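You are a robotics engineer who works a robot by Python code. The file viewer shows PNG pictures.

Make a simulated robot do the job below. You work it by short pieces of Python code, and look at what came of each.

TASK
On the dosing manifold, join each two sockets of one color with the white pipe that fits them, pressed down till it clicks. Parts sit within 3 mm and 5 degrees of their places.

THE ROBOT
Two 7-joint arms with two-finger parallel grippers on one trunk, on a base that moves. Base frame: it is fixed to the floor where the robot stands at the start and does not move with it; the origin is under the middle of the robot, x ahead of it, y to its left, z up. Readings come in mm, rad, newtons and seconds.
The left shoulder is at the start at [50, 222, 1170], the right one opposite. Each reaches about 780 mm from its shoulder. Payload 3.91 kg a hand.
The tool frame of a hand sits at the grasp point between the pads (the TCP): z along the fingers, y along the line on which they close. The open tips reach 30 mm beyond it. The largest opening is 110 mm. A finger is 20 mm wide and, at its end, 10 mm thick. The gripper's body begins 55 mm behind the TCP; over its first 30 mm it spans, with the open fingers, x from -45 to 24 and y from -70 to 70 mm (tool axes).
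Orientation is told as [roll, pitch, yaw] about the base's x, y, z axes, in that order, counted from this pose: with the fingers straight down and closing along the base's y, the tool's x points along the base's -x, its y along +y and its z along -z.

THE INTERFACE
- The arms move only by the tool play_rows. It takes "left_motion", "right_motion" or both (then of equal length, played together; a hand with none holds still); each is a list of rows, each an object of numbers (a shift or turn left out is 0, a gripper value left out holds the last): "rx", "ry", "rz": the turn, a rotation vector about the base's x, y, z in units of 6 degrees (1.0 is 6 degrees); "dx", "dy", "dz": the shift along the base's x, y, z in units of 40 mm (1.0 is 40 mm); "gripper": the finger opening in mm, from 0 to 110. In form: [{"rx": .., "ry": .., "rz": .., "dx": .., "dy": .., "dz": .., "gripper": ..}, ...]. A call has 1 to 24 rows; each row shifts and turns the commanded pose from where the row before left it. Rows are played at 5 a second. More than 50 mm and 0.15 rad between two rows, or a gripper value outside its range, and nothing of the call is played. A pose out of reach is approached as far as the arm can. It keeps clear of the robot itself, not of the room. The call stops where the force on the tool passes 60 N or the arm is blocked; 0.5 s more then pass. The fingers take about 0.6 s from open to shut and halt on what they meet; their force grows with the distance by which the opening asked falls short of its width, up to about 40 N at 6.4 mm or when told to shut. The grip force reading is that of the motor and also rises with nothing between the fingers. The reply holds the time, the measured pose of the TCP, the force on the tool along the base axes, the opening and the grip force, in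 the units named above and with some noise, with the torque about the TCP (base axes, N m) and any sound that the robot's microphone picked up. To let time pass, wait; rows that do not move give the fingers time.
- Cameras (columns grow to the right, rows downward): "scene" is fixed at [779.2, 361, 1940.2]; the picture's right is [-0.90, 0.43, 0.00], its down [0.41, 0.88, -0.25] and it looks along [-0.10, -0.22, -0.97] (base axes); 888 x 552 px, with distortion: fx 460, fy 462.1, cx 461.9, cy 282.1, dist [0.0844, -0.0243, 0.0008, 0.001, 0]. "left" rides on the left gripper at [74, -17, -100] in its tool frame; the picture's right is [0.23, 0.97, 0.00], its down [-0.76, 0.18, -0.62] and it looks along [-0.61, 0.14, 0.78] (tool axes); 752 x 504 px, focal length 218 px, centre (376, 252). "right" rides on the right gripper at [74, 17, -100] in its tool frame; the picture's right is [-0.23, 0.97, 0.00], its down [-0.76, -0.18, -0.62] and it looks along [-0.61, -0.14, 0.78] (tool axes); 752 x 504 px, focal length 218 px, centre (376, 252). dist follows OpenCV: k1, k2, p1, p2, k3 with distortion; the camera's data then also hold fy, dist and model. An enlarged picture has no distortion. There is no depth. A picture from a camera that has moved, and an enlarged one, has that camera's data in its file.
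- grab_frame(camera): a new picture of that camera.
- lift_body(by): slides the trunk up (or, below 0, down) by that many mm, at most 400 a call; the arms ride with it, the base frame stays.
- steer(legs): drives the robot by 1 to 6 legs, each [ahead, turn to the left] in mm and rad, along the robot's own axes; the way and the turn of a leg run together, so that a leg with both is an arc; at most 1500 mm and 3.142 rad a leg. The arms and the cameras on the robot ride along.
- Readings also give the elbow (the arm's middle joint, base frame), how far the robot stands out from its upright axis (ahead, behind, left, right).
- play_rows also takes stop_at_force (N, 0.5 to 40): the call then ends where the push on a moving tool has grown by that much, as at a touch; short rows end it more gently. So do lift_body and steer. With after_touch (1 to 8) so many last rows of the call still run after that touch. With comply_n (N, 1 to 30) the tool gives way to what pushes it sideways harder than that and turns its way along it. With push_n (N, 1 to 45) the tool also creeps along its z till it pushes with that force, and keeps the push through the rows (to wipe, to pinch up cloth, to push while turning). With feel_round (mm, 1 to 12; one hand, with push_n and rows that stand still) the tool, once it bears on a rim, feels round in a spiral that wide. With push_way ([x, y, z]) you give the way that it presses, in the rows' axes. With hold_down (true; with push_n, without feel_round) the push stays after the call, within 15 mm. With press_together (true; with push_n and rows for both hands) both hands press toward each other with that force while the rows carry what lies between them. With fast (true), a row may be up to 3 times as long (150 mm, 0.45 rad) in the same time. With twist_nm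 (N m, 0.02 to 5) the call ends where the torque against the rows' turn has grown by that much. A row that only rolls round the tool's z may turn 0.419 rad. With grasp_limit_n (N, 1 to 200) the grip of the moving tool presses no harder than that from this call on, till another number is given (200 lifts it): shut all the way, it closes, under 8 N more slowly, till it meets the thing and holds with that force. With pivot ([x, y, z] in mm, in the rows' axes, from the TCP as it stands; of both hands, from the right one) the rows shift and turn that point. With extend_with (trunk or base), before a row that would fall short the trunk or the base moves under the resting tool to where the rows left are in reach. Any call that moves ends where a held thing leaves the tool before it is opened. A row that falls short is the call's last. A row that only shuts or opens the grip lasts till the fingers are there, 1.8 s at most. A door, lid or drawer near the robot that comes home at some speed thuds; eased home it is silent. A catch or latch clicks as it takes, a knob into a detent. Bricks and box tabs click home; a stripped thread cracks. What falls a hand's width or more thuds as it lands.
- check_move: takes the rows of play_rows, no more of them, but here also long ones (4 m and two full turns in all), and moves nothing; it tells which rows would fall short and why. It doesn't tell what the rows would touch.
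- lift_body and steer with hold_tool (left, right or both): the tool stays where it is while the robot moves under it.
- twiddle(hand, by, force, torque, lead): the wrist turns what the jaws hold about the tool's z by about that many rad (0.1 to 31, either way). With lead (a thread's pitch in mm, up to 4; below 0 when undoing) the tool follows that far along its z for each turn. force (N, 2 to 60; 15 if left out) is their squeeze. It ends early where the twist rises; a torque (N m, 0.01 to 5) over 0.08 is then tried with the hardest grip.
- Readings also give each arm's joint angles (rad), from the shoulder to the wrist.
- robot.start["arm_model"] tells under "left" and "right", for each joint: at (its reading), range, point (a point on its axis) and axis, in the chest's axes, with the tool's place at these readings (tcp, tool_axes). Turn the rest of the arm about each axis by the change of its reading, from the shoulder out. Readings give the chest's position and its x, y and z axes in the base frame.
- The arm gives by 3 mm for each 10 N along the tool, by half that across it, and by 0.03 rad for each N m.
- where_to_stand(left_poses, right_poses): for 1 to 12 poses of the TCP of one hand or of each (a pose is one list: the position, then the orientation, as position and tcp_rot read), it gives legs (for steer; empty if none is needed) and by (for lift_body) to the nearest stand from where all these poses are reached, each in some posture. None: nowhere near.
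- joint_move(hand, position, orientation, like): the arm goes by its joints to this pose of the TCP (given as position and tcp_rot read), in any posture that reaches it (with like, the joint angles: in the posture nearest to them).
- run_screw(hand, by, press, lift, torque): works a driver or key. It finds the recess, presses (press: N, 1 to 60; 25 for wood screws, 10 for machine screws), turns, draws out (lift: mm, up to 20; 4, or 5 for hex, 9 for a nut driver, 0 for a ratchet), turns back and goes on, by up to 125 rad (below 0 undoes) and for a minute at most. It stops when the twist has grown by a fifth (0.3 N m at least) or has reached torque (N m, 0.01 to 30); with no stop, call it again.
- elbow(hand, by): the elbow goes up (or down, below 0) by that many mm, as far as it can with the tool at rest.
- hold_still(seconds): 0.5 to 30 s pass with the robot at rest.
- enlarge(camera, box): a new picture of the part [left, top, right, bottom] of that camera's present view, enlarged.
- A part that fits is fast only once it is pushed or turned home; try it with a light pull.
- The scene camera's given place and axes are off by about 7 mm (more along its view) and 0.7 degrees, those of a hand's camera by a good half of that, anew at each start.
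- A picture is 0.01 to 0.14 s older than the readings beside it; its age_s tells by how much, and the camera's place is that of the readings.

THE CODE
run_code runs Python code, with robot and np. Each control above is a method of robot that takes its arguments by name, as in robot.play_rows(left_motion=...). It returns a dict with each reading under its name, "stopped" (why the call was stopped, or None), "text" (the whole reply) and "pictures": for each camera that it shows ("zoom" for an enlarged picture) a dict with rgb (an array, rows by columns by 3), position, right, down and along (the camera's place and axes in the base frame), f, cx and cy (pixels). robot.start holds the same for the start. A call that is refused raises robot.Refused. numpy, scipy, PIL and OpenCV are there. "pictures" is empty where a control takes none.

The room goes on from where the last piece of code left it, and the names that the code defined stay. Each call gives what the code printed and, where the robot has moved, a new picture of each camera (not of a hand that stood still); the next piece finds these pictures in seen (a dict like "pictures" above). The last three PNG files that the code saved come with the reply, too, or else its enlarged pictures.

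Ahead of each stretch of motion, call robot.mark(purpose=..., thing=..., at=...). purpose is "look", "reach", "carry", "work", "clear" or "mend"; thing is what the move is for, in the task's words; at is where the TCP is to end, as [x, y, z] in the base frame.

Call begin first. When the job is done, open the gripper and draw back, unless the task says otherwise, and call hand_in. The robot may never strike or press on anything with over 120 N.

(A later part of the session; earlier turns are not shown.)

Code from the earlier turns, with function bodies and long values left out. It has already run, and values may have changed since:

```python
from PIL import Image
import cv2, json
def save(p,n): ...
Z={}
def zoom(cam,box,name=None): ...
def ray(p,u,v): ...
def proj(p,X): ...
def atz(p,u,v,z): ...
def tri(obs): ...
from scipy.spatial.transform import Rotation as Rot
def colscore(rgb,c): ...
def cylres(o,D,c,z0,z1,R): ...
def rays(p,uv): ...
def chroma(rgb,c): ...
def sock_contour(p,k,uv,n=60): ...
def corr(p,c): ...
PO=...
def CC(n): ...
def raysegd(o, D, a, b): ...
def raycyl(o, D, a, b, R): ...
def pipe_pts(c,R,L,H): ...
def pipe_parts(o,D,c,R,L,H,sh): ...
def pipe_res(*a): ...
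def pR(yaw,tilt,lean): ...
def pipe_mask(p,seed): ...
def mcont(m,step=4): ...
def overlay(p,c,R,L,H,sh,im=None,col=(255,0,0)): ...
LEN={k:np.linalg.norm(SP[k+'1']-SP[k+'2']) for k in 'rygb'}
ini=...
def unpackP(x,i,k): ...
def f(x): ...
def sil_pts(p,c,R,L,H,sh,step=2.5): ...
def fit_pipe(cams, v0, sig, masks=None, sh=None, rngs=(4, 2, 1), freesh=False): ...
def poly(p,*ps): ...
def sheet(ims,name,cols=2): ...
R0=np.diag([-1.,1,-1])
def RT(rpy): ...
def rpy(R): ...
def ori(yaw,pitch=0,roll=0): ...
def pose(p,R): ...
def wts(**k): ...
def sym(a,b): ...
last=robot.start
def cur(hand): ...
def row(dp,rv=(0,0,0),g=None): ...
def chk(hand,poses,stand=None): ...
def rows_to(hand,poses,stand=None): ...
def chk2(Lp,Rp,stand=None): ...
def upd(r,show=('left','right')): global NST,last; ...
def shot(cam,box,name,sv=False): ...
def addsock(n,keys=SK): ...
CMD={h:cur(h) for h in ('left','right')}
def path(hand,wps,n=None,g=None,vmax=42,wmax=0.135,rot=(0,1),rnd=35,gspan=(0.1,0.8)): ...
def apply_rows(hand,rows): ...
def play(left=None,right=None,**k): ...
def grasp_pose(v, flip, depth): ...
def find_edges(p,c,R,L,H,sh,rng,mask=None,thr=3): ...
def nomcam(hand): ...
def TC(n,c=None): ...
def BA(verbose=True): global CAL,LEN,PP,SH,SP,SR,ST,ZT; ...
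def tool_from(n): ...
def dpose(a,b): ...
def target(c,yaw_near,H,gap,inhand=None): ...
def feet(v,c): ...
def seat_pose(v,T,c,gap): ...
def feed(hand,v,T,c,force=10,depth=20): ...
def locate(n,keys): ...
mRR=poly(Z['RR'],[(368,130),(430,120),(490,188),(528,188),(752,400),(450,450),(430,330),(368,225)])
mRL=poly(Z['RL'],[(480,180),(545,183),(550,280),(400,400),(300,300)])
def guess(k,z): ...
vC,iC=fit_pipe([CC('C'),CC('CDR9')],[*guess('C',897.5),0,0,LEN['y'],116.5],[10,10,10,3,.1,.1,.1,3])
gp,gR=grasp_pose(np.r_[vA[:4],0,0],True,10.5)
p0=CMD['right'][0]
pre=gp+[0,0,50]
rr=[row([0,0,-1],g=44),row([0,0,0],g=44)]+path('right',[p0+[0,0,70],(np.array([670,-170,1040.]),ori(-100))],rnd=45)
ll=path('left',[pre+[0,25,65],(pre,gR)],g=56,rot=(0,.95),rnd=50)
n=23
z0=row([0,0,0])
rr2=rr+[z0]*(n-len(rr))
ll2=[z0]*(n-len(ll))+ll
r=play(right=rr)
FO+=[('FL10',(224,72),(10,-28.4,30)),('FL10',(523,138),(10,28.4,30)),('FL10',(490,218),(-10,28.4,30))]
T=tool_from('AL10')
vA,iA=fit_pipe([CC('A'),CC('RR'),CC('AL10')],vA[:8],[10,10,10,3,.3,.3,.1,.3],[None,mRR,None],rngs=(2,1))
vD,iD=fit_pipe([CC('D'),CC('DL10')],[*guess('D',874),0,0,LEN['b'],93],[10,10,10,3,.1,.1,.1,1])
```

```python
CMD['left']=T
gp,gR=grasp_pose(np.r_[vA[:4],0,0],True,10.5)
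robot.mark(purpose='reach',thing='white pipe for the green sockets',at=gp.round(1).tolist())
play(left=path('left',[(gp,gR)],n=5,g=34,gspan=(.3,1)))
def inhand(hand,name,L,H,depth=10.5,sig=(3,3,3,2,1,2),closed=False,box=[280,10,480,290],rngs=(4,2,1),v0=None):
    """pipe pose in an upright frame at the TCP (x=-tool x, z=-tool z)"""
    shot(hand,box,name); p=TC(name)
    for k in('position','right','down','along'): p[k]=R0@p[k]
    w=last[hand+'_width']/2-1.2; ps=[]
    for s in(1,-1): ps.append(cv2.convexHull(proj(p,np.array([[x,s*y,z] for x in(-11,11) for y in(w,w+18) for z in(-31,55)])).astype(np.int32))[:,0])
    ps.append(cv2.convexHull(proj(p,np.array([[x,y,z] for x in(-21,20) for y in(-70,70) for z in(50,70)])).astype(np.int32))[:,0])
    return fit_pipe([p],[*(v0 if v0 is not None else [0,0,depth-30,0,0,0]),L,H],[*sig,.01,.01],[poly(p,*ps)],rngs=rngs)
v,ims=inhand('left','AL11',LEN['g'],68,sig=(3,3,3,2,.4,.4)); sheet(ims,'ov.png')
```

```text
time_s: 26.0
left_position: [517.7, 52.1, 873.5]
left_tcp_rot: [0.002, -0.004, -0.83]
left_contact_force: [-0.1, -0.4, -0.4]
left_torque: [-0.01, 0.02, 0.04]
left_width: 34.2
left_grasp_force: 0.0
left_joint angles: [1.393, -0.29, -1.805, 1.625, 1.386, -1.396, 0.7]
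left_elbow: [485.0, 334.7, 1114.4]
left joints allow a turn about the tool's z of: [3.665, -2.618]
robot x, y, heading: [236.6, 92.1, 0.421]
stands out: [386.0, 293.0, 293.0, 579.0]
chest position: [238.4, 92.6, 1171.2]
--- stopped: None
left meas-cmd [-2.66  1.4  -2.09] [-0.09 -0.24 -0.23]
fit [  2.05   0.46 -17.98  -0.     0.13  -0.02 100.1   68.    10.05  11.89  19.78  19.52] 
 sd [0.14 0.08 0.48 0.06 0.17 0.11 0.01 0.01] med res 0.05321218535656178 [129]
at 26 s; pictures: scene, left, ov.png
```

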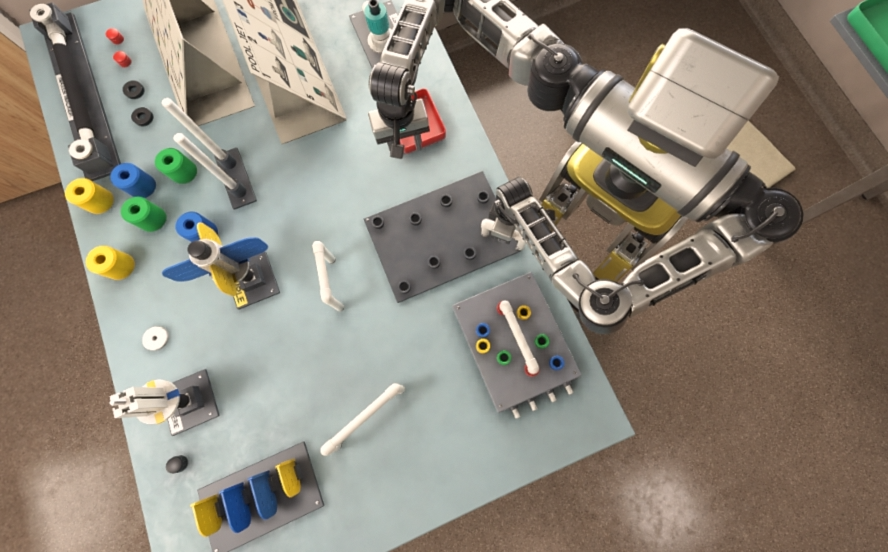

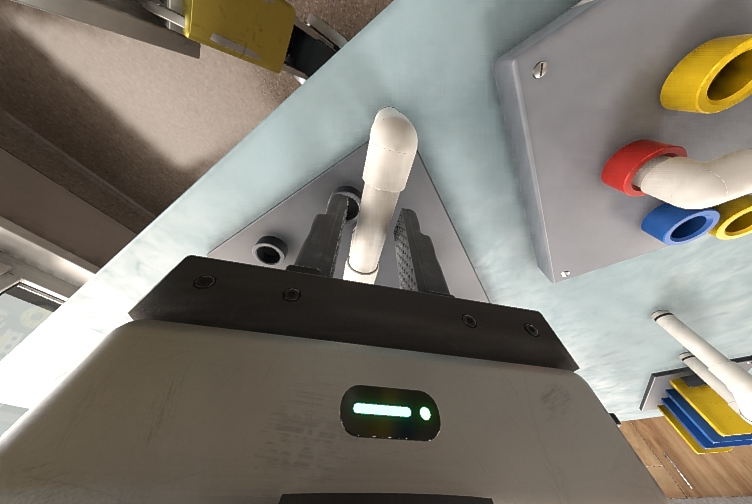

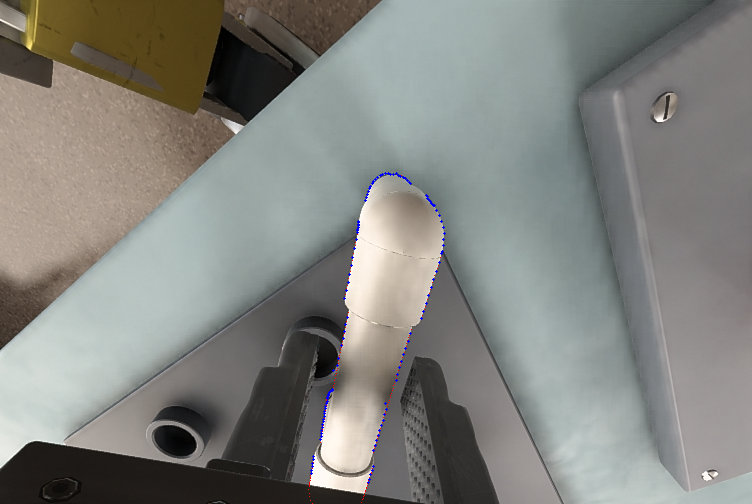

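```python
U=CMD['left'][1]@R0
play(left=[row(U@[1.0,0.4,1.2],g=26),row([0,0,0],g=0)])
v,ims=inhand('left','AL12',LEN['g'],68,sig=(3,3,3,1,.5,2)); sheet(ims,'ov.png'); vin=v
```

```text
time_s: 26.6
left_position: [519.6, 50.9, 875.2]
left_tcp_rot: [0.0, -0.004, -0.83]
left_contact_force: [-1.2, -0.1, -0.2]
left_torque: [0.04, 0.05, 0.03]
left_width: 18.7
left_grasp_force: 40.1
left_joint angles: [1.395, -0.291, -1.803, 1.621, 1.388, -1.398, 0.698]
left_elbow: [488.2, 334.1, 1117.4]
left joints allow a turn about the tool's z of: [3.665, -2.618]
robot x, y, heading: [236.6, 92.1, 0.421]
stands out: [386.0, 293.0, 293.0, 579.0]
chest position: [238.5, 92.6, 1171.2]
--- stopped: None
left meas-cmd [-1.73  0.67 -1.59] [-0.17 -0.16 -0.23]
fit [  1.25   0.04 -18.76   0.05   0.06   0.46 100.1   68.    10.05  11.89  19.78  19.52] 
 sd [0.15 0.15 0.71 0.15 0.18 0.16 0.01 0.01] med res 0.03593347417745137 [80]
at 27 s; pictures: scene, left, ov.png
```

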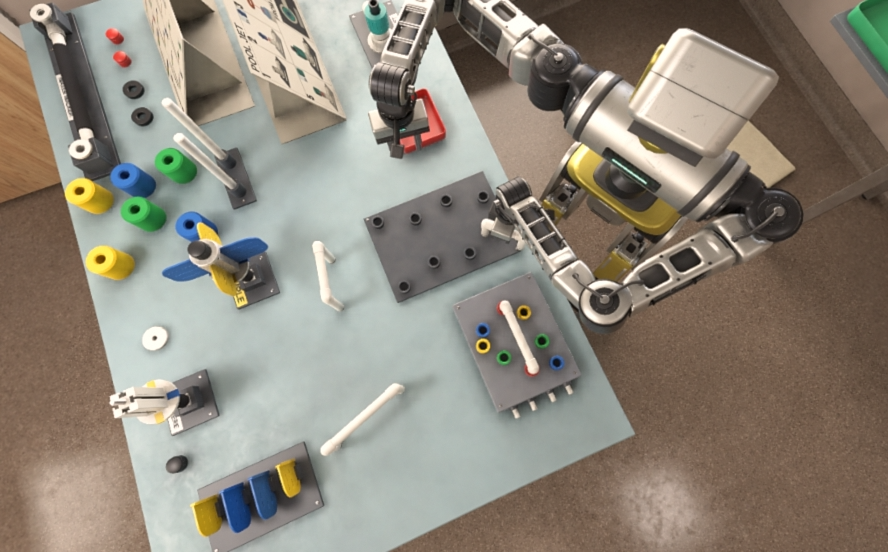

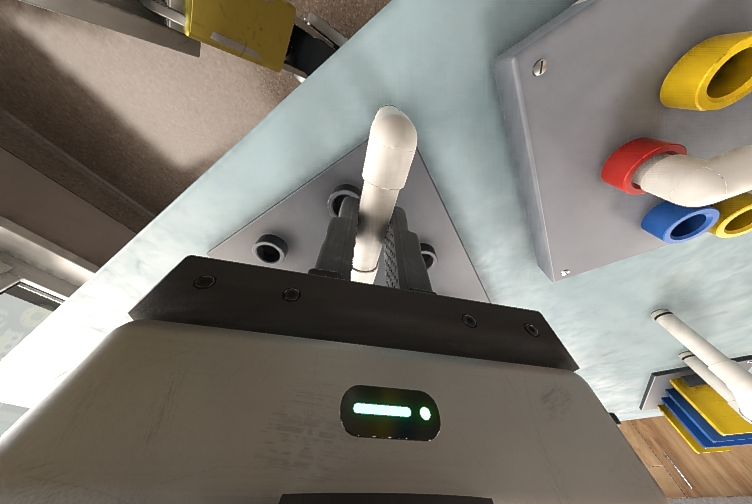

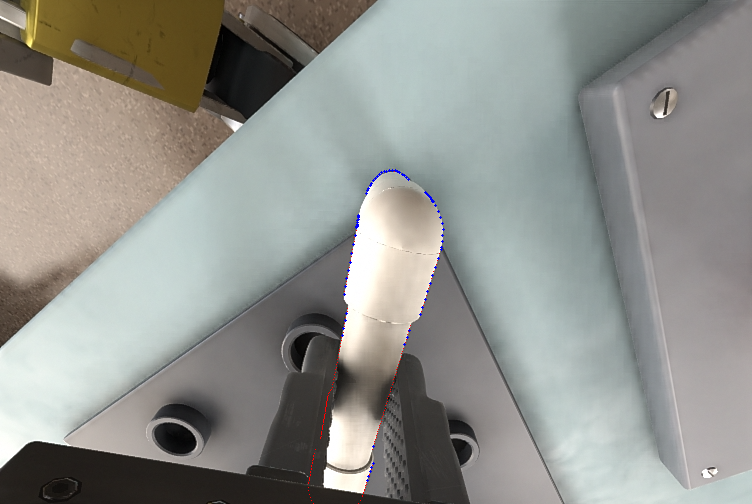

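```python
def tool_for(c,yaw_near,vin,gap):
    cd,yaw=target(c,yaw_near,vin[7],gap); U=pR(yaw,0,0)@pR(*vin[3:6]).T
    return cd-U@vin[:3],U@R0
CMD['left']=(CMD['left'][0]+[-1.3,0.8,-1.0],cur('left')[1])
tp,tR=tool_for('g',-2,vin,10); p0=CMD['left'][0]; print(tp)
rows=path('left',[np.r_[p0[:2],980],np.r_[tp[:2],980],(tp,tR)],rot=(.15,.85),rnd=50); print(len(rows))
ck=robot.check_move(left_motion=rows)['text']; print(ck)
if ck.startswith('every'):
    robot.mark(purpose='carry',thing='white pipe for the green sockets',at=(tp-[0,0,27.4]).round(1).tolist())
    play(left=rows)
    shot('left',[170,20,590,300],'ML13',1); shot('scene',[465,290,575,385],'MS13',1)
```

```text
[607.92 328.87 924.45]
12
every row is in reach
time_s: 29.4
left_position: [607.2, 330.7, 921.4]
left_tcp_rot: [-0.01, -0.005, -0.04]
left_contact_force: [0.0, -1.1, -0.3]
left_torque: [0.04, 0.02, -0.01]
left_width: 18.7
left_grasp_force: 40.6
left_joint angles: [1.468, 0.45, -1.628, 1.7, 1.468, -1.471, 0.796]
left_elbow: [400.2, 529.5, 1141.1]
left joints allow a turn about the tool's z of: [3.665, -2.269]
robot x, y, heading: [236.6, 92.1, 0.421]
stands out: [480.0, 293.0, 392.0, 579.0]
chest position: [238.5, 92.6, 1170.9]
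--- stopped: None
left meas-cmd [-0.72  1.83 -3.05] [-0.13 -0.22 -0.05]
at 29 s; pictures: scene, left, ML13.png, MS13.png
```

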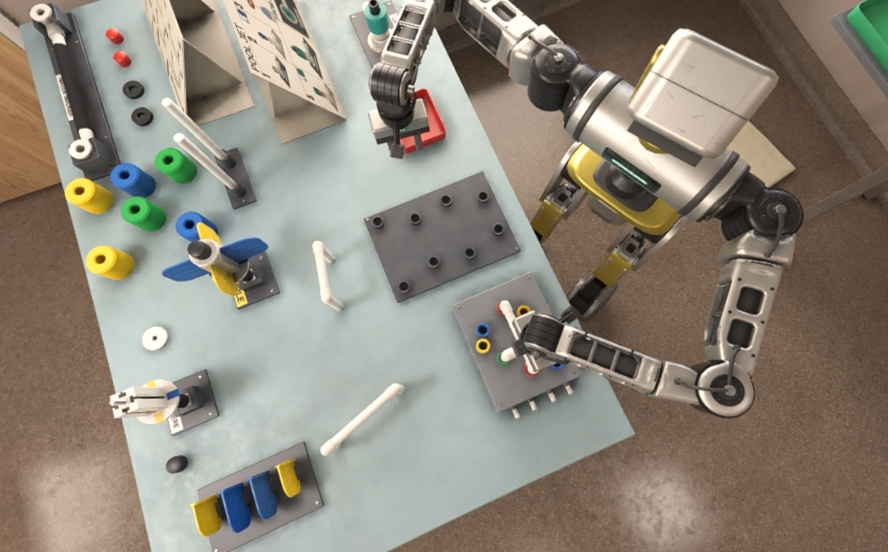

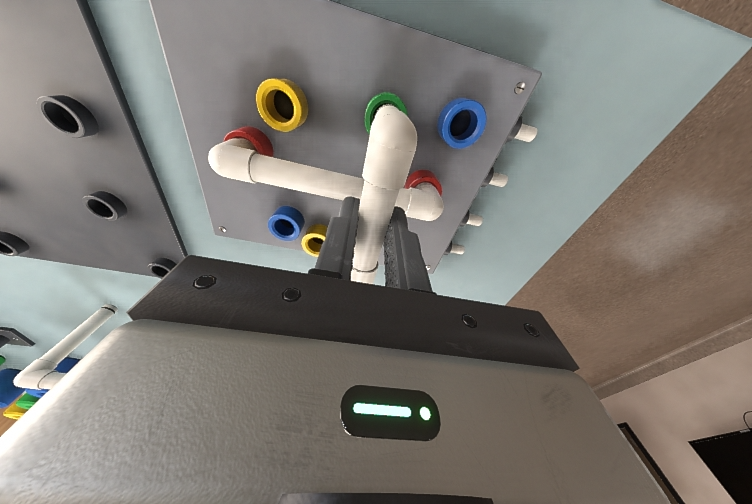

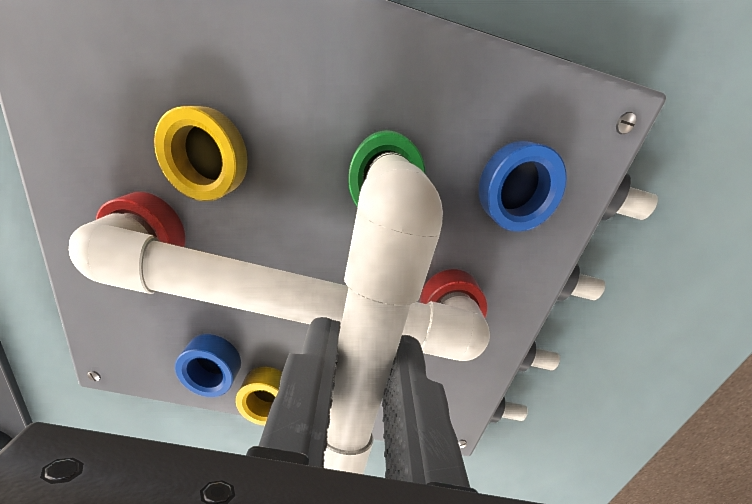

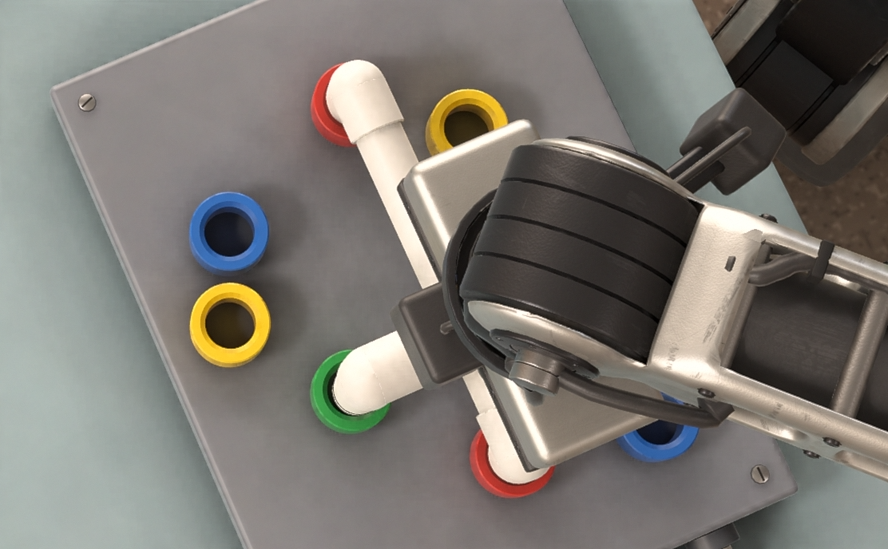

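```python
locate('ML13',['y1','b1','b2','g1','y2']); T=tool_from('ML13'); print('cam-cmd',dpose(T,CMD['left']),'cam-read',dpose(T,cur('left')))
def world_v(T,vin):
    U=T[1]@R0; return np.r_[T[0]+U@vin[:3],Rot.from_matrix(U@pR(*vin[3:6])).as_euler('ZYX',degrees=True),vin[6:8]]
v0=world_v(T,vin); print(v0,'\n',feet(v0,'g'))
mL=poly(Z['ML13'],[(300,275),(430,290),(480,504),(240,504)]); mS=poly(Z['MS13'],[(385,300),(400,150),(888,100),(888,549),(480,549),(415,395)])
v,ims=fit_pipe([CC('ML13'),CC('MS13')],v0,[2,2,1,1,1,1,.05,.05],[mL,mS],rngs=(2,1)); print(feet(v,'g')); print('in hand',T[1].T@(v[:3]-T[0])); sheet(ims,'ov.png')
```

```text
ML13 loc [ 0.72  0.36 -0.87 -1.3  -1.1  -0.67] ['y1', 'b1', 'b2', 'g1', 'y2'] res 0.09140679224138291
cam-cmd (array([-0.74,  1.74, -1.56]), array([-0.14, -0.22,  0.16])) cam-read (array([-0.02, -0.09,  1.49]), array([-0.01,  0.  ,  0.2 ]))
[608.52 330.42 904.14  -2.04  -0.22  -0.13 100.1   68.  ] 
 [[-0.41  1.4   8.25]
 [-0.4   1.68  8.64]]
fit [608.6  330.32 903.6   -2.27  -0.08  -0.37 100.11  68.    10.05  11.89  19.78  19.52] 
 sd [0.15 0.06 0.57 0.07 0.17 0.11 0.05 0.05] med res 0.05403187798509566 [66, 57]
[[-0.51  1.22  7.83]
 [-0.5   1.09  7.97]]
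in hand [-1.33 -0.05 19.3 ]
at 29 s; pictures: ov.png
```

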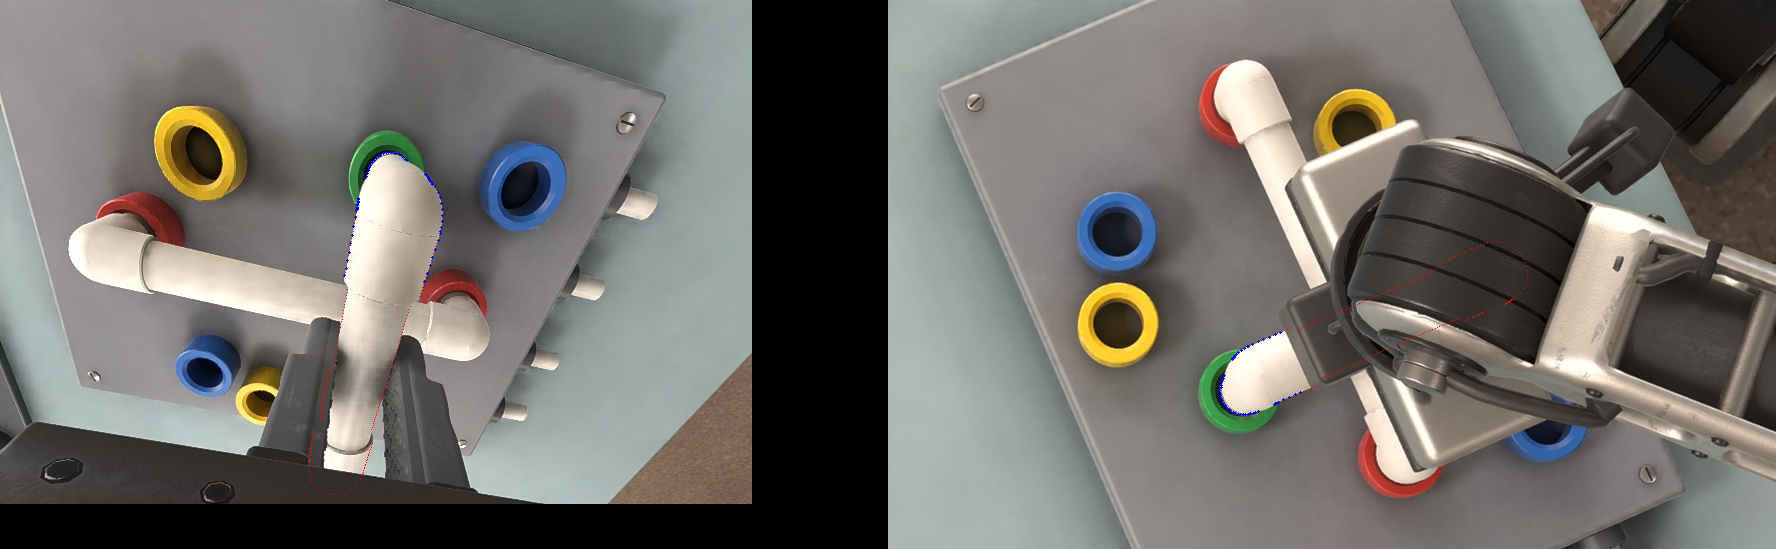

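```python
vg,Tg=v,T
robot.mark(purpose='work',thing='white pipe into the green sockets',at=seat_pose(v,T,'g',-17.4)[0].round(1).tolist())
feed('left',v,T,'g',force=14,depth=22);
shot('left',[170,20,590,300],'ML14'); shot('scene',[465,290,575,385],'MS14')
locate('ML14',['y1','b1','b2','g1','y2']); T=tool_from('ML14')
v,ims=fit_pipe([CC('ML14'),CC('MS14')],world_v(T,vin),[2,2,1,1,1,.3,.05,.05],[mL,mS],rngs=(1.5,1)); print(feet(v,'g')); print('in hand',T[1].T@(v[:3]-T[0])); sheet(ims,'ov.png')
```

```text
time_s: 31.4
left_position: [607.8, 327.9, 897.6]
left_tcp_rot: [-0.005, -0.003, -0.04]
left_contact_force: [-3.1, 4.9, 8.0]
left_torque: [0.18, 0.16, -0.07]
left_width: 18.7
left_grasp_force: 39.8
left_joint angles: [1.431, 0.431, -1.67, 1.67, 1.429, -1.422, 0.794]
left_elbow: [404.2, 528.5, 1129.4]
left joints allow a turn about the tool's z of: [3.665, -2.269]
robot x, y, heading: [236.6, 92.1, 0.421]
stands out: [480.0, 293.0, 389.0, 579.0]
chest position: [238.6, 93.2, 1171.9]
heard: snap
--- stopped: None
left meas-cmd [ 0.01 -0.98  4.6 ] [-0.08  0.04 -0.28]
depth in socket 17.395592488288003
ML14 loc [ 0.83  0.34 -0.81 -1.93 -0.85 -0.25] ['y1', 'b1', 'b2', 'y2'] res 0.06638675598612787
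fit [609.29 328.71 878.68  -2.21  -0.65   0.16 100.09  68.    10.05  11.89  19.78  19.52] 
 sd [0.14 0.06 0.6  0.07 0.23 0.15 0.05 0.05] med res 0.04703947267681419 [60, 42]
[[  0.88   0.16 -17.58]
 [  0.87   0.14 -16.44]]
in hand [-1.26  0.07 18.58]
at 31 s; pictures: scene, left, ov.png
```

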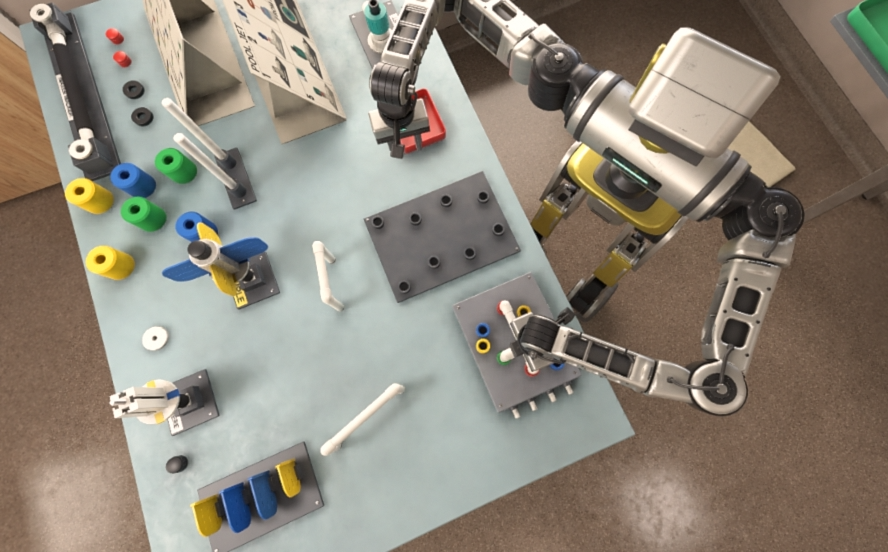

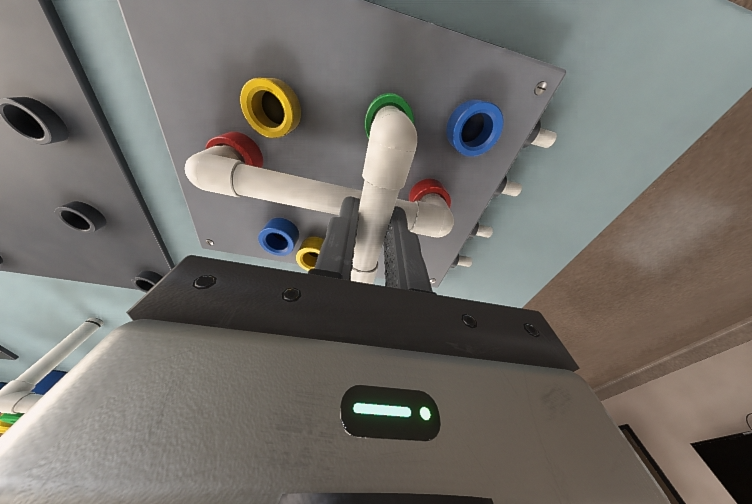

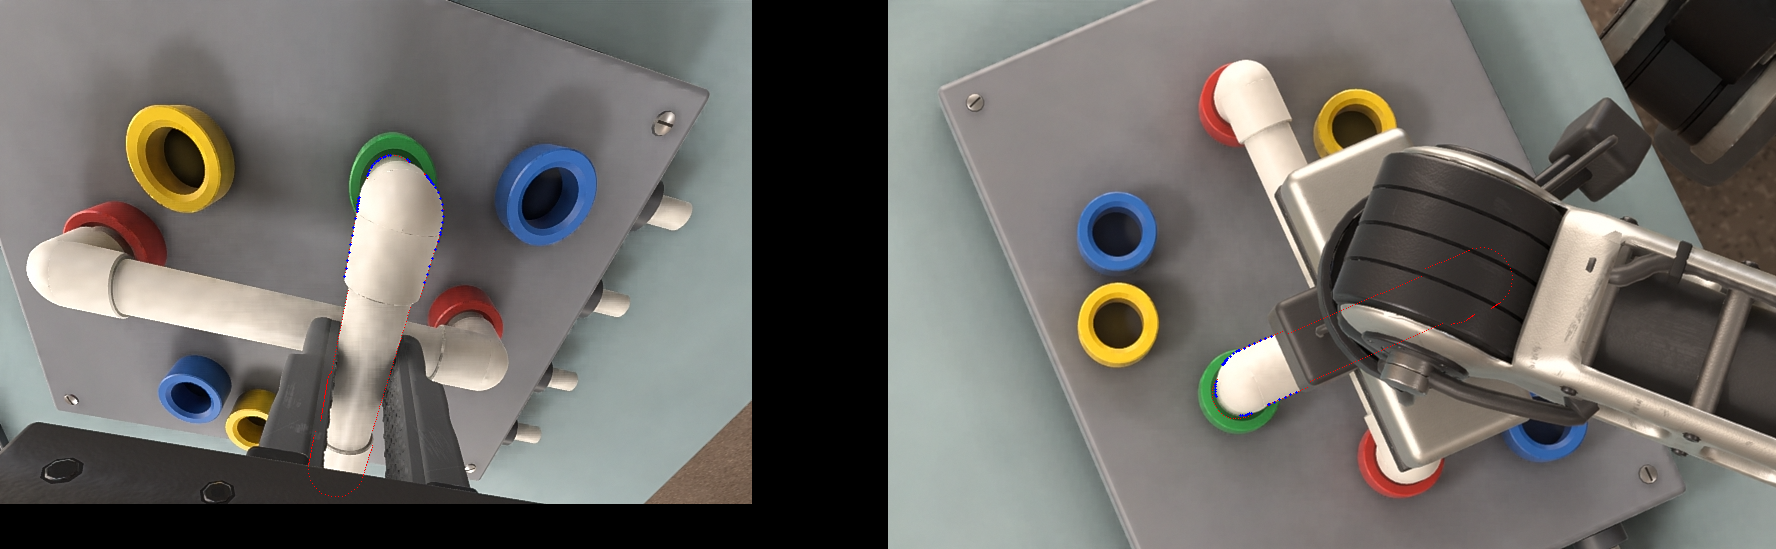

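```python
robot.mark(purpose='work',thing='white pipe in the green sockets (light pull)',at=[608,328,898])
play(left=[row([-.2,.35,3.5]),row([-.2,.35,3.5]),z0,z0]);
shot('right',[0,60,260,280],'hipR',1)
p=CC('hipR'); print(atz(p,0,0,800))
s2=(236.6,92.1,-55)
for psi in (-45,-55,-62):
  for t in (0,-10):
    print(psi,t,end=' '); U=pR(15.7,t,0); g=vD[:3]+U[:,2]*20
    chk('left',[([608,328,990],ori(-2),(236.6,92.1,24.1)),(g+[-5,0,50],ori(15.7,t)),(g,ori(15.7,t)),(g+[-20,0,130],ori(15.7,t))],(236.6,92.1,psi))
```

```text
time_s: 32.2
left_position: [607.3, 327.9, 901.1]
left_tcp_rot: [-0.009, -0.005, -0.04]
left_contact_force: [0.0, -0.8, -0.1]
left_mean force: [-0.37, 0.76, -1.03]
left_torque: [-0.02, 0.03, 0.0]
left_width: 18.7
left_grasp_force: 40.1
left_joint angles: [1.436, 0.438, -1.662, 1.679, 1.436, -1.428, 0.794]
left_elbow: [401.5, 528.5, 1133.0]
left joints allow a turn about the tool's z of: [3.665, -2.269]
robot x, y, heading: [236.6, 92.0, 0.421]
stands out: [480.0, 293.0, 390.0, 579.0]
chest position: [238.2, 94.0, 1171.0]
heard: pop
--- stopped: None
left meas-cmd [-0.09 -1.68  1.1 ] [-0.31 -0.07 -0.28]
[310.9   85.23 800.  ]
-45 0 left left hand would fall short: row 3 (row 3: the arm is stretched; short by 26.0 mm and 0.0 rad; another posture of the arm reaches the last pose; with extend_with the robot looks for a place from which the rows are in reach)
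-45 -10 left every row is in reach
-55 0 left every row is in reach
-55 -10 left every row is in reach
-62 0 left every row is in reach
-62 -10 left every row is in reach
at 32 s; pictures: scene, left, hipR.png
```

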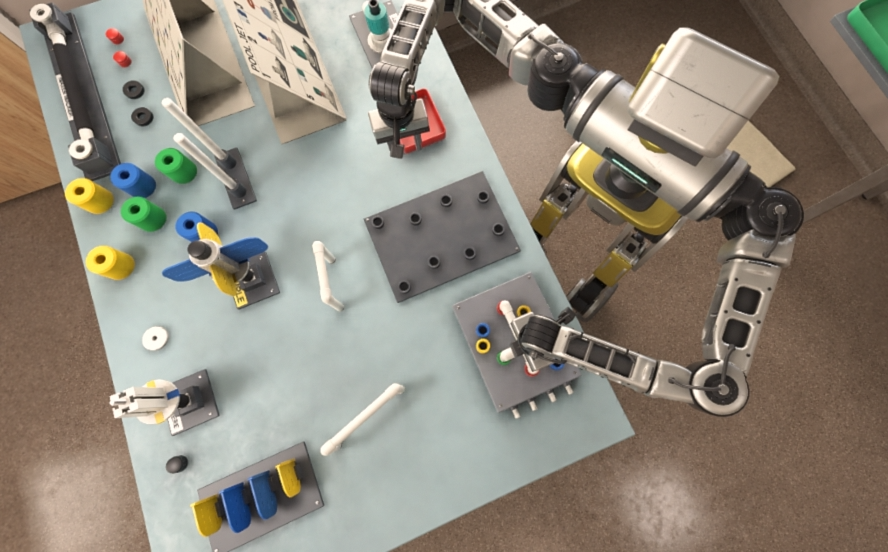

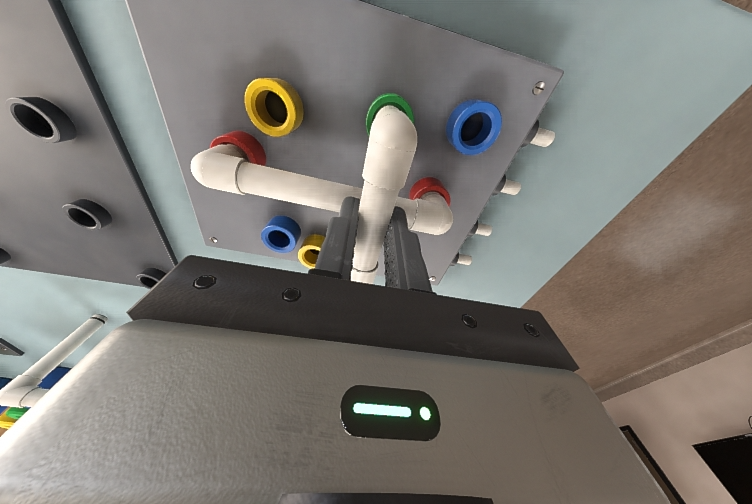

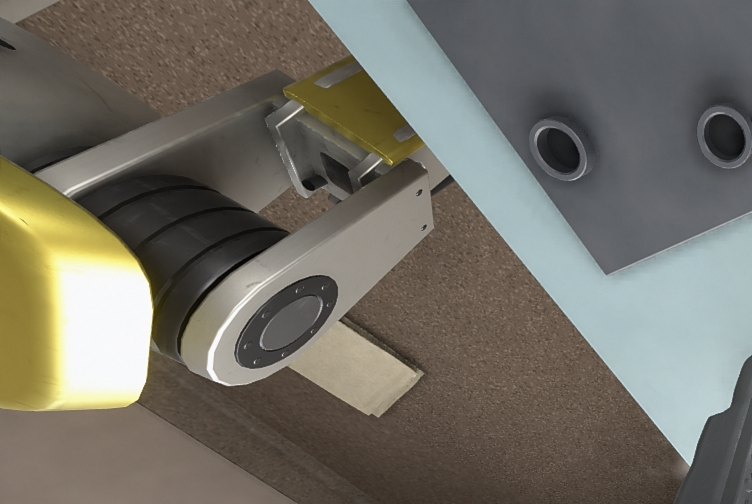

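```python
robot.mark(purpose='mend',thing='white pipe for the green sockets',at=[607.5,328.5,919])
play(left=[row([0,0.2,5]),row([0,0.2,8]),row([0,0.2,5])]);
shot('left',[170,20,590,300],'ML15'); shot('scene',[465,290,575,385],'MS15')
locate('ML15',['y1','b1','b2','g1','y2']); T=tool_from('ML15')
v,ims=fit_pipe([CC('ML15'),CC('MS15')],world_v(T,vin),[2,2,1,1,1,1,.05,.05],[mL,mS],rngs=(1.5,1)); print(feet(v,'g')); print('in hand',T[1].T@(v[:3]-T[0])); sheet(ims,'ov.png')
# depth of the socket floor, from an earlier picture
p=CC('ML3'); im=p['rgb'].copy(); th=np.linspace(0,2*np.pi,90)
for k in ('r1','y1'):
    for d,cc in ((2.5,(255,255,255)),(17,(0,255,255)),(19,(255,0,255))):
        for q in proj(p,np.stack([SP[k][0]+10.3*np.cos(th),SP[k][1]+10.3*np.sin(th),0*th+ZT-d],1)): im[int(round(q[1])),int(round(q[0]))]=cc
Image.fromarray(cv2.resize(im[20:200,70:340],None,fx=4,fy=4,interpolation=cv2.INTER_CUBIC)).save('floor.png')
```

```text
time_s: 33.4
left_position: [607.6, 328.1, 918.5]
left_tcp_rot: [-0.009, -0.005, -0.04]
left_contact_force: [-0.1, 0.4, -0.8]
left_torque: [-0.01, 0.02, 0.04]
left_width: 18.7
left_grasp_force: 39.4
left_joint angles: [1.466, 0.445, -1.637, 1.693, 1.466, -1.463, 0.796]
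left_elbow: [401.1, 529.8, 1141.5]
left joints allow a turn about the tool's z of: [3.665, -2.269]
robot x, y, heading: [236.6, 92.1, 0.421]
stands out: [480.0, 293.0, 390.0, 579.0]
chest position: [238.2, 94.0, 1171.0]
--- stopped: None
left meas-cmd [ 0.21 -2.08  0.5 ] [-0.31 -0.07 -0.28]
ML15 loc [ 0.99 -0.85  0.02 -0.74 -0.49 -1.27] ['y1', 'b1', 'b2', 'g1', 'y2'] res 0.08821294377060639
fit [609.52 328.89 901.17  -2.07  -0.05  -0.24 100.1   68.    10.05  11.89  19.78  19.52] 
 sd [0.15 0.06 0.55 0.07 0.16 0.11 0.05 0.05] med res 0.04710210003809983 [66, 56]
[[ 0.37 -0.21  5.43]
 [ 0.39  0.01  5.51]]
in hand [-1.31  0.15 19.19]
at 33 s; pictures: scene, left, ov.png, floor.png
```

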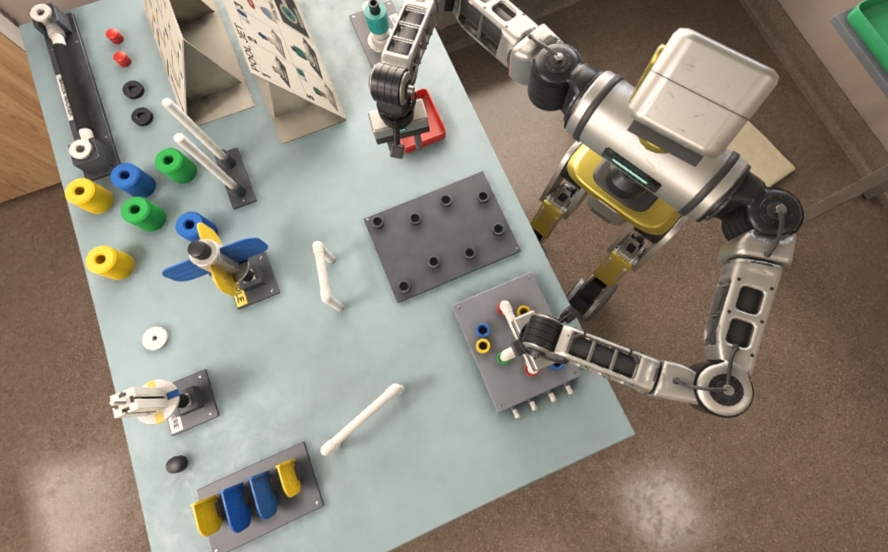

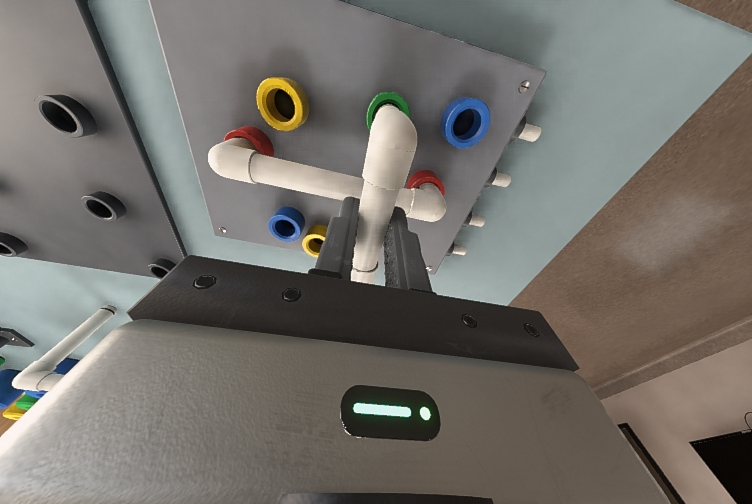

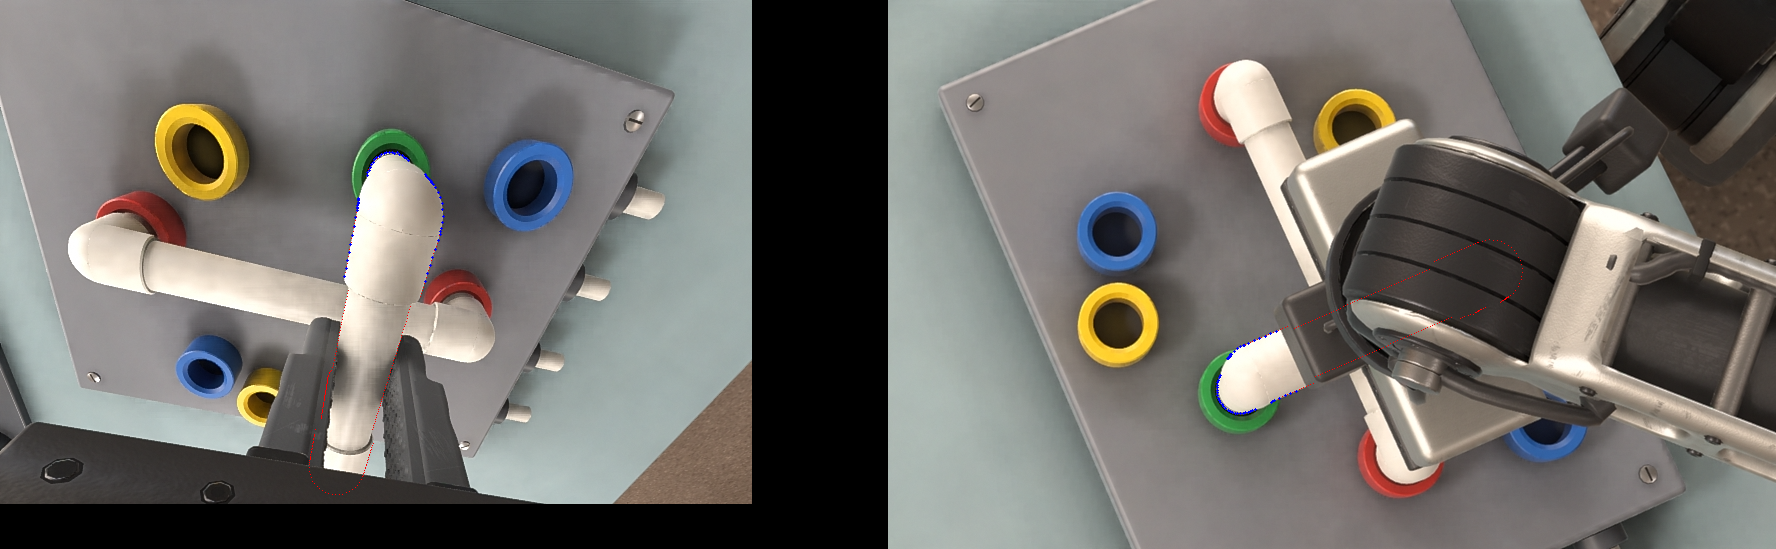

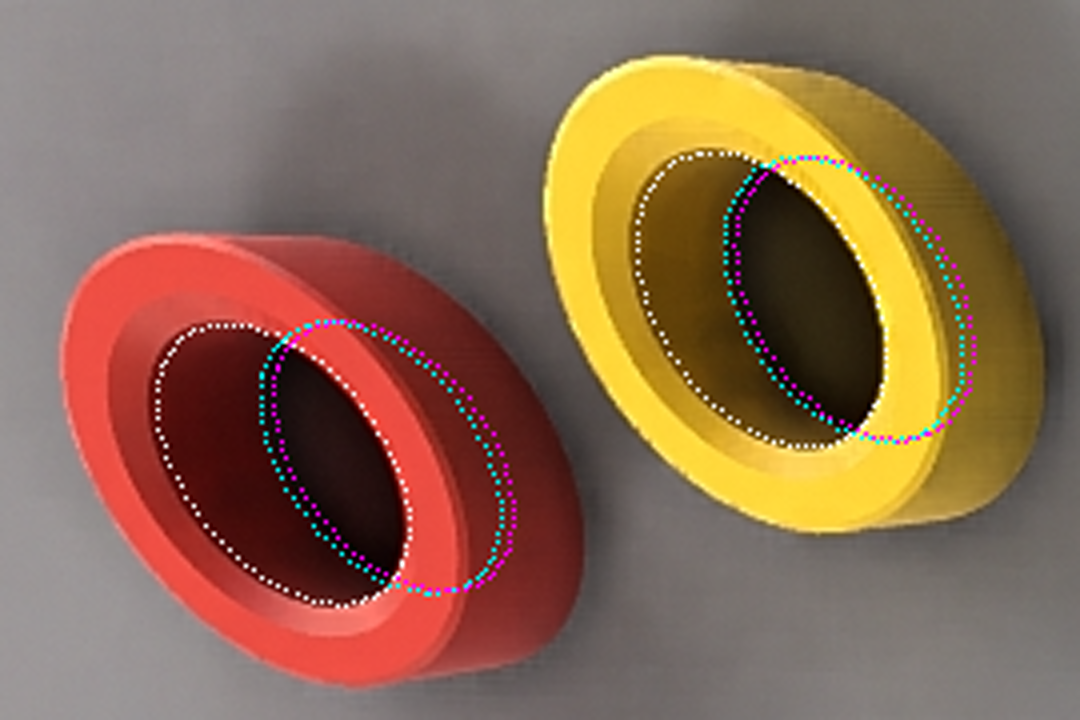

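```python
CMD['left']=T; vg,Tg=v,T
robot.mark(purpose='work',thing='white pipe into the green sockets',at=[607.8,328.5,897.6])
play(left=[row([-.3,0,-4])]+[row([0,0,-4.5])]*4+[row([0,0,-4])]*3,stop_at_force=28);
shot('left',[170,20,590,300],'ML16'); locate('ML16',['y1','b1','b2','y2']); T=tool_from('ML16')
print('depth',T[0][2]-Tg[0][2]+feet(vg,'g')[:,2].mean(), 'vs first seat',dpose(T,tool_from('ML14')))
```

```text
time_s: 35.3
left_position: [607.6, 329.6, 897.3]
left_tcp_rot: [-0.007, -0.005, -0.04]
left_contact_force: [-6.1, 2.6, 23.4]
left_torque: [0.03, 0.24, 0.04]
left_width: 18.7
left_grasp_force: 40.2
left_joint angles: [1.419, 0.435, -1.656, 1.669, 1.422, -1.428, 0.787]
left_elbow: [396.6, 525.0, 1129.0]
left joints allow a turn about the tool's z of: [3.665, -2.269]
robot x, y, heading: [236.6, 92.1, 0.421]
stands out: [480.0, 293.0, 389.0, 579.0]
chest position: [237.4, 92.6, 1172.4]
heard: snap
--- stopped: None
left meas-cmd [-0.19  0.63 10.95] [ 0.13  0.06 -0.19]
ML16 loc [ 0.88  0.7  -0.29 -2.   -0.42 -0.76] ['y1', 'b1', 'b2', 'y2'] res 0.07489847879629012
depth -17.65489995556186 vs first seat (array([-0.17,  0.15, -0.03]), array([-0.13, -0.14,  0.01]))
at 35 s; pictures: scene, left, 140_zoom.png
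```

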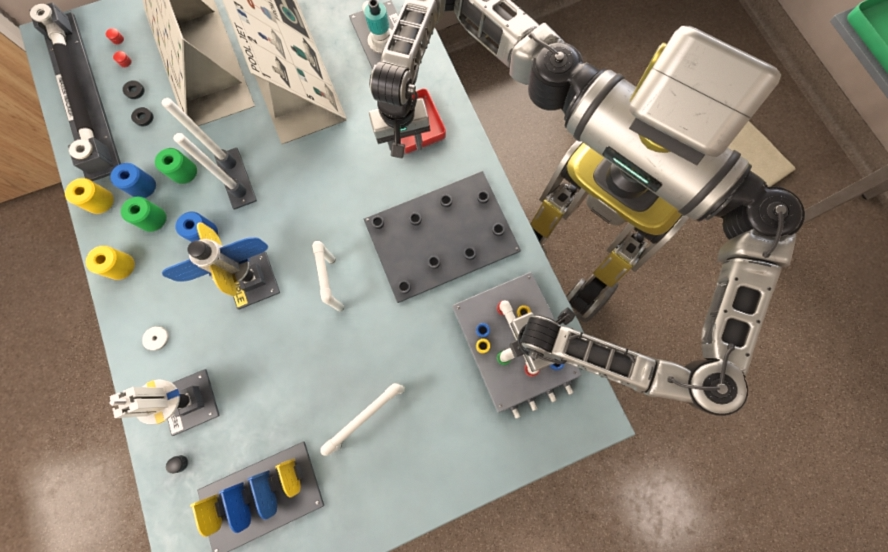

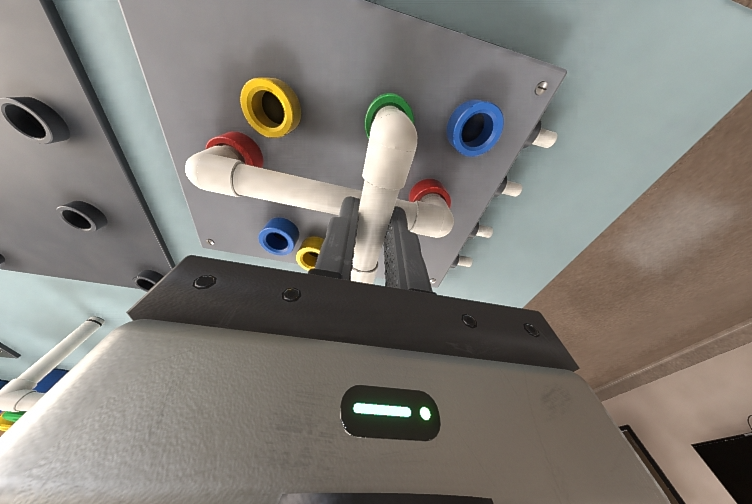

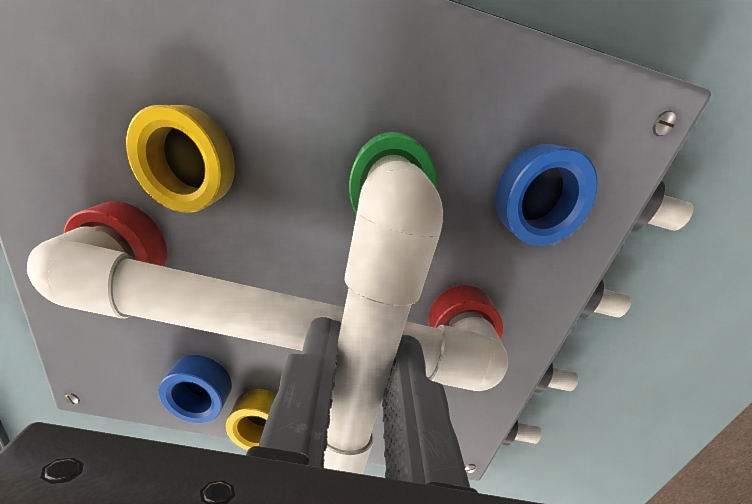

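```python
def light_pull(hand,first):
    r=play(**{hand:[row([0,0,first*.6]),row([0,0,first*.4]),z0,z0]})
    for i in range(2):
        fz=min(r[hand+'_mean force'][2],r[hand+'_contact_force'][2])
        if fz<-1.8 or 'heard' in r['text']: break
        d=(fz+3.0)/2.4; r=play(**{hand:[row([0,0,d]),z0,z0]})
    return r
robot.mark(purpose='work',thing='white pipe in the green sockets (light pull)',at=[607.8,328.5,897.6])
light_pull('left',9.8);
```

```text
time_s: 36.2
left_position: [607.6, 329.6, 897.3]
left_tcp_rot: [-0.008, -0.006, -0.04]
left_contact_force: [-0.7, 2.6, 4.1]
left_mean force: [-1.09, 1.99, 4.19]
left_torque: [0.01, -0.02, -0.04]
left_width: 18.7
left_grasp_force: 40.2
left_joint angles: [1.442, 0.436, -1.677, 1.677, 1.438, -1.414, 0.796]
left_elbow: [400.0, 525.7, 1131.0]
left joints allow a turn about the tool's z of: [3.665, -2.269]
robot x, y, heading: [242.9, 96.7, 0.423]
stands out: [480.0, 293.0, 390.0, 579.0]
chest position: [239.7, 93.4, 1169.1]
--- stopped: None
left meas-cmd [-0.19  0.63  1.15] [ 0.07  0.01 -0.19]
time_s: 36.9
left_position: [607.6, 329.6, 897.3]
left_tcp_rot: [-0.006, -0.005, -0.041]
left_contact_force: [-1.2, 0.1, -2.7]
left_mean force: [-0.38, 0.33, -0.47]
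left_torque: [-0.07, -0.27, -0.02]
left_width: 18.7
left_grasp_force: 40.2
left_joint angles: [1.443, 0.436, -1.677, 1.677, 1.438, -1.415, 0.796]
left_elbow: [400.0, 525.7, 1131.0]
left joints allow a turn about the tool's z of: [3.665, -2.269]
robot x, y, heading: [242.8, 96.6, 0.423]
stands out: [480.0, 293.0, 390.0, 579.0]
chest position: [239.9, 93.4, 1169.2]
--- stopped: None
left meas-cmd [-0.19  0.63 -1.81] [ 0.19  0.06 -0.25]
at 37 s; pictures: scene
```

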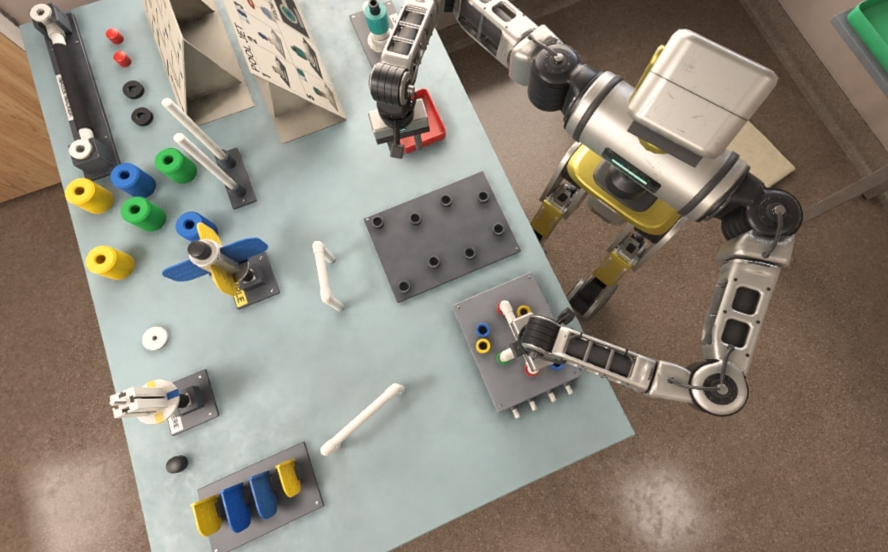

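```python
p0=CMD['left'][0].copy(); p0[2]-=1.5
first=[row([0,0,-1.5],g=34),row([0,0,0],g=34)]
sv=CMD['left']; CMD['left']=(p0,sv[1]); rows=first+path('left',[p0+[0,0,70],(np.array([715,322,985.]),ori(8))],rnd=40); CMD['left']=sv
ck=robot.check_move(left_motion=rows)['text']; print(ck)
robot.mark(purpose='clear',thing='white pipe in the green sockets',at=[715,322,985])
r=play(left=rows)
if not r['stopped'] and 'heard' not in r['text']:
    robot.mark(purpose='reach',thing='white pipe for the blue sockets',at=[1009,310,892])
    upd(robot.steer(legs=[[0,float(np.radians(-58)-last['robot x, y, heading'][2])]],hold_tool='left'))
```

```text
every row is in reach
time_s: 39.0
left_position: [715.1, 320.3, 983.6]
left_tcp_rot: [0.0, 0.006, 0.138]
left_contact_force: [-0.9, -0.3, 0.3]
left_torque: [0.01, 0.01, 0.01]
left_width: 33.4
left_grasp_force: 0.0
left_joint angles: [1.581, 0.12, -1.574, 1.089, 1.585, -1.578, 0.684]
left_elbow: [459.3, 453.5, 1170.4]
left joints allow a turn about the tool's z of: [3.665, -2.269]
robot x, y, heading: [242.8, 96.7, 0.423]
stands out: [575.0, 293.0, 300.0, 579.0]
chest position: [239.8, 93.4, 1170.7]
--- stopped: None
left meas-cmd [ 0.1 -1.7 -1.4] [-0.05  0.34 -0.09]
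time_s: 50.0
left_position: [715.5, 315.8, 984.2]
left_tcp_rot: [0.006, 0.005, 0.131]
left_contact_force: [0.0, 0.1, 0.3]
left_torque: [0.04, 0.01, -0.02]
left_width: 33.4
left_grasp_force: 0.1
left_joint angles: [1.587, 2.3, -1.562, 2.203, 1.576, -1.6, 0.88]
left_elbow: [492.4, 497.5, 1166.4]
right_position: [114.9, -396.0, 1037.7]
right_tcp_rot: [0.0, -0.004, -3.013]
right_contact_force: [0.9, -0.1, 0.0]
right_torque: [-0.01, -0.01, -0.01]
right_width: 43.5
right_grasp_force: 0.0
right_joint angles: [1.566, 1.735, -1.349, 2.168, -1.449, 1.751, -0.532]
right_elbow: [-134.5, -267.9, 1172.6]
robot x, y, heading: [236.2, 94.7, -0.848]
stands out: [366.0, 293.0, 557.0, 579.0]
chest position: [239.4, 93.1, 1171.0]
cut short: leg 1
--- stopped: None
at 50 s; pictures: scene, right, left
```

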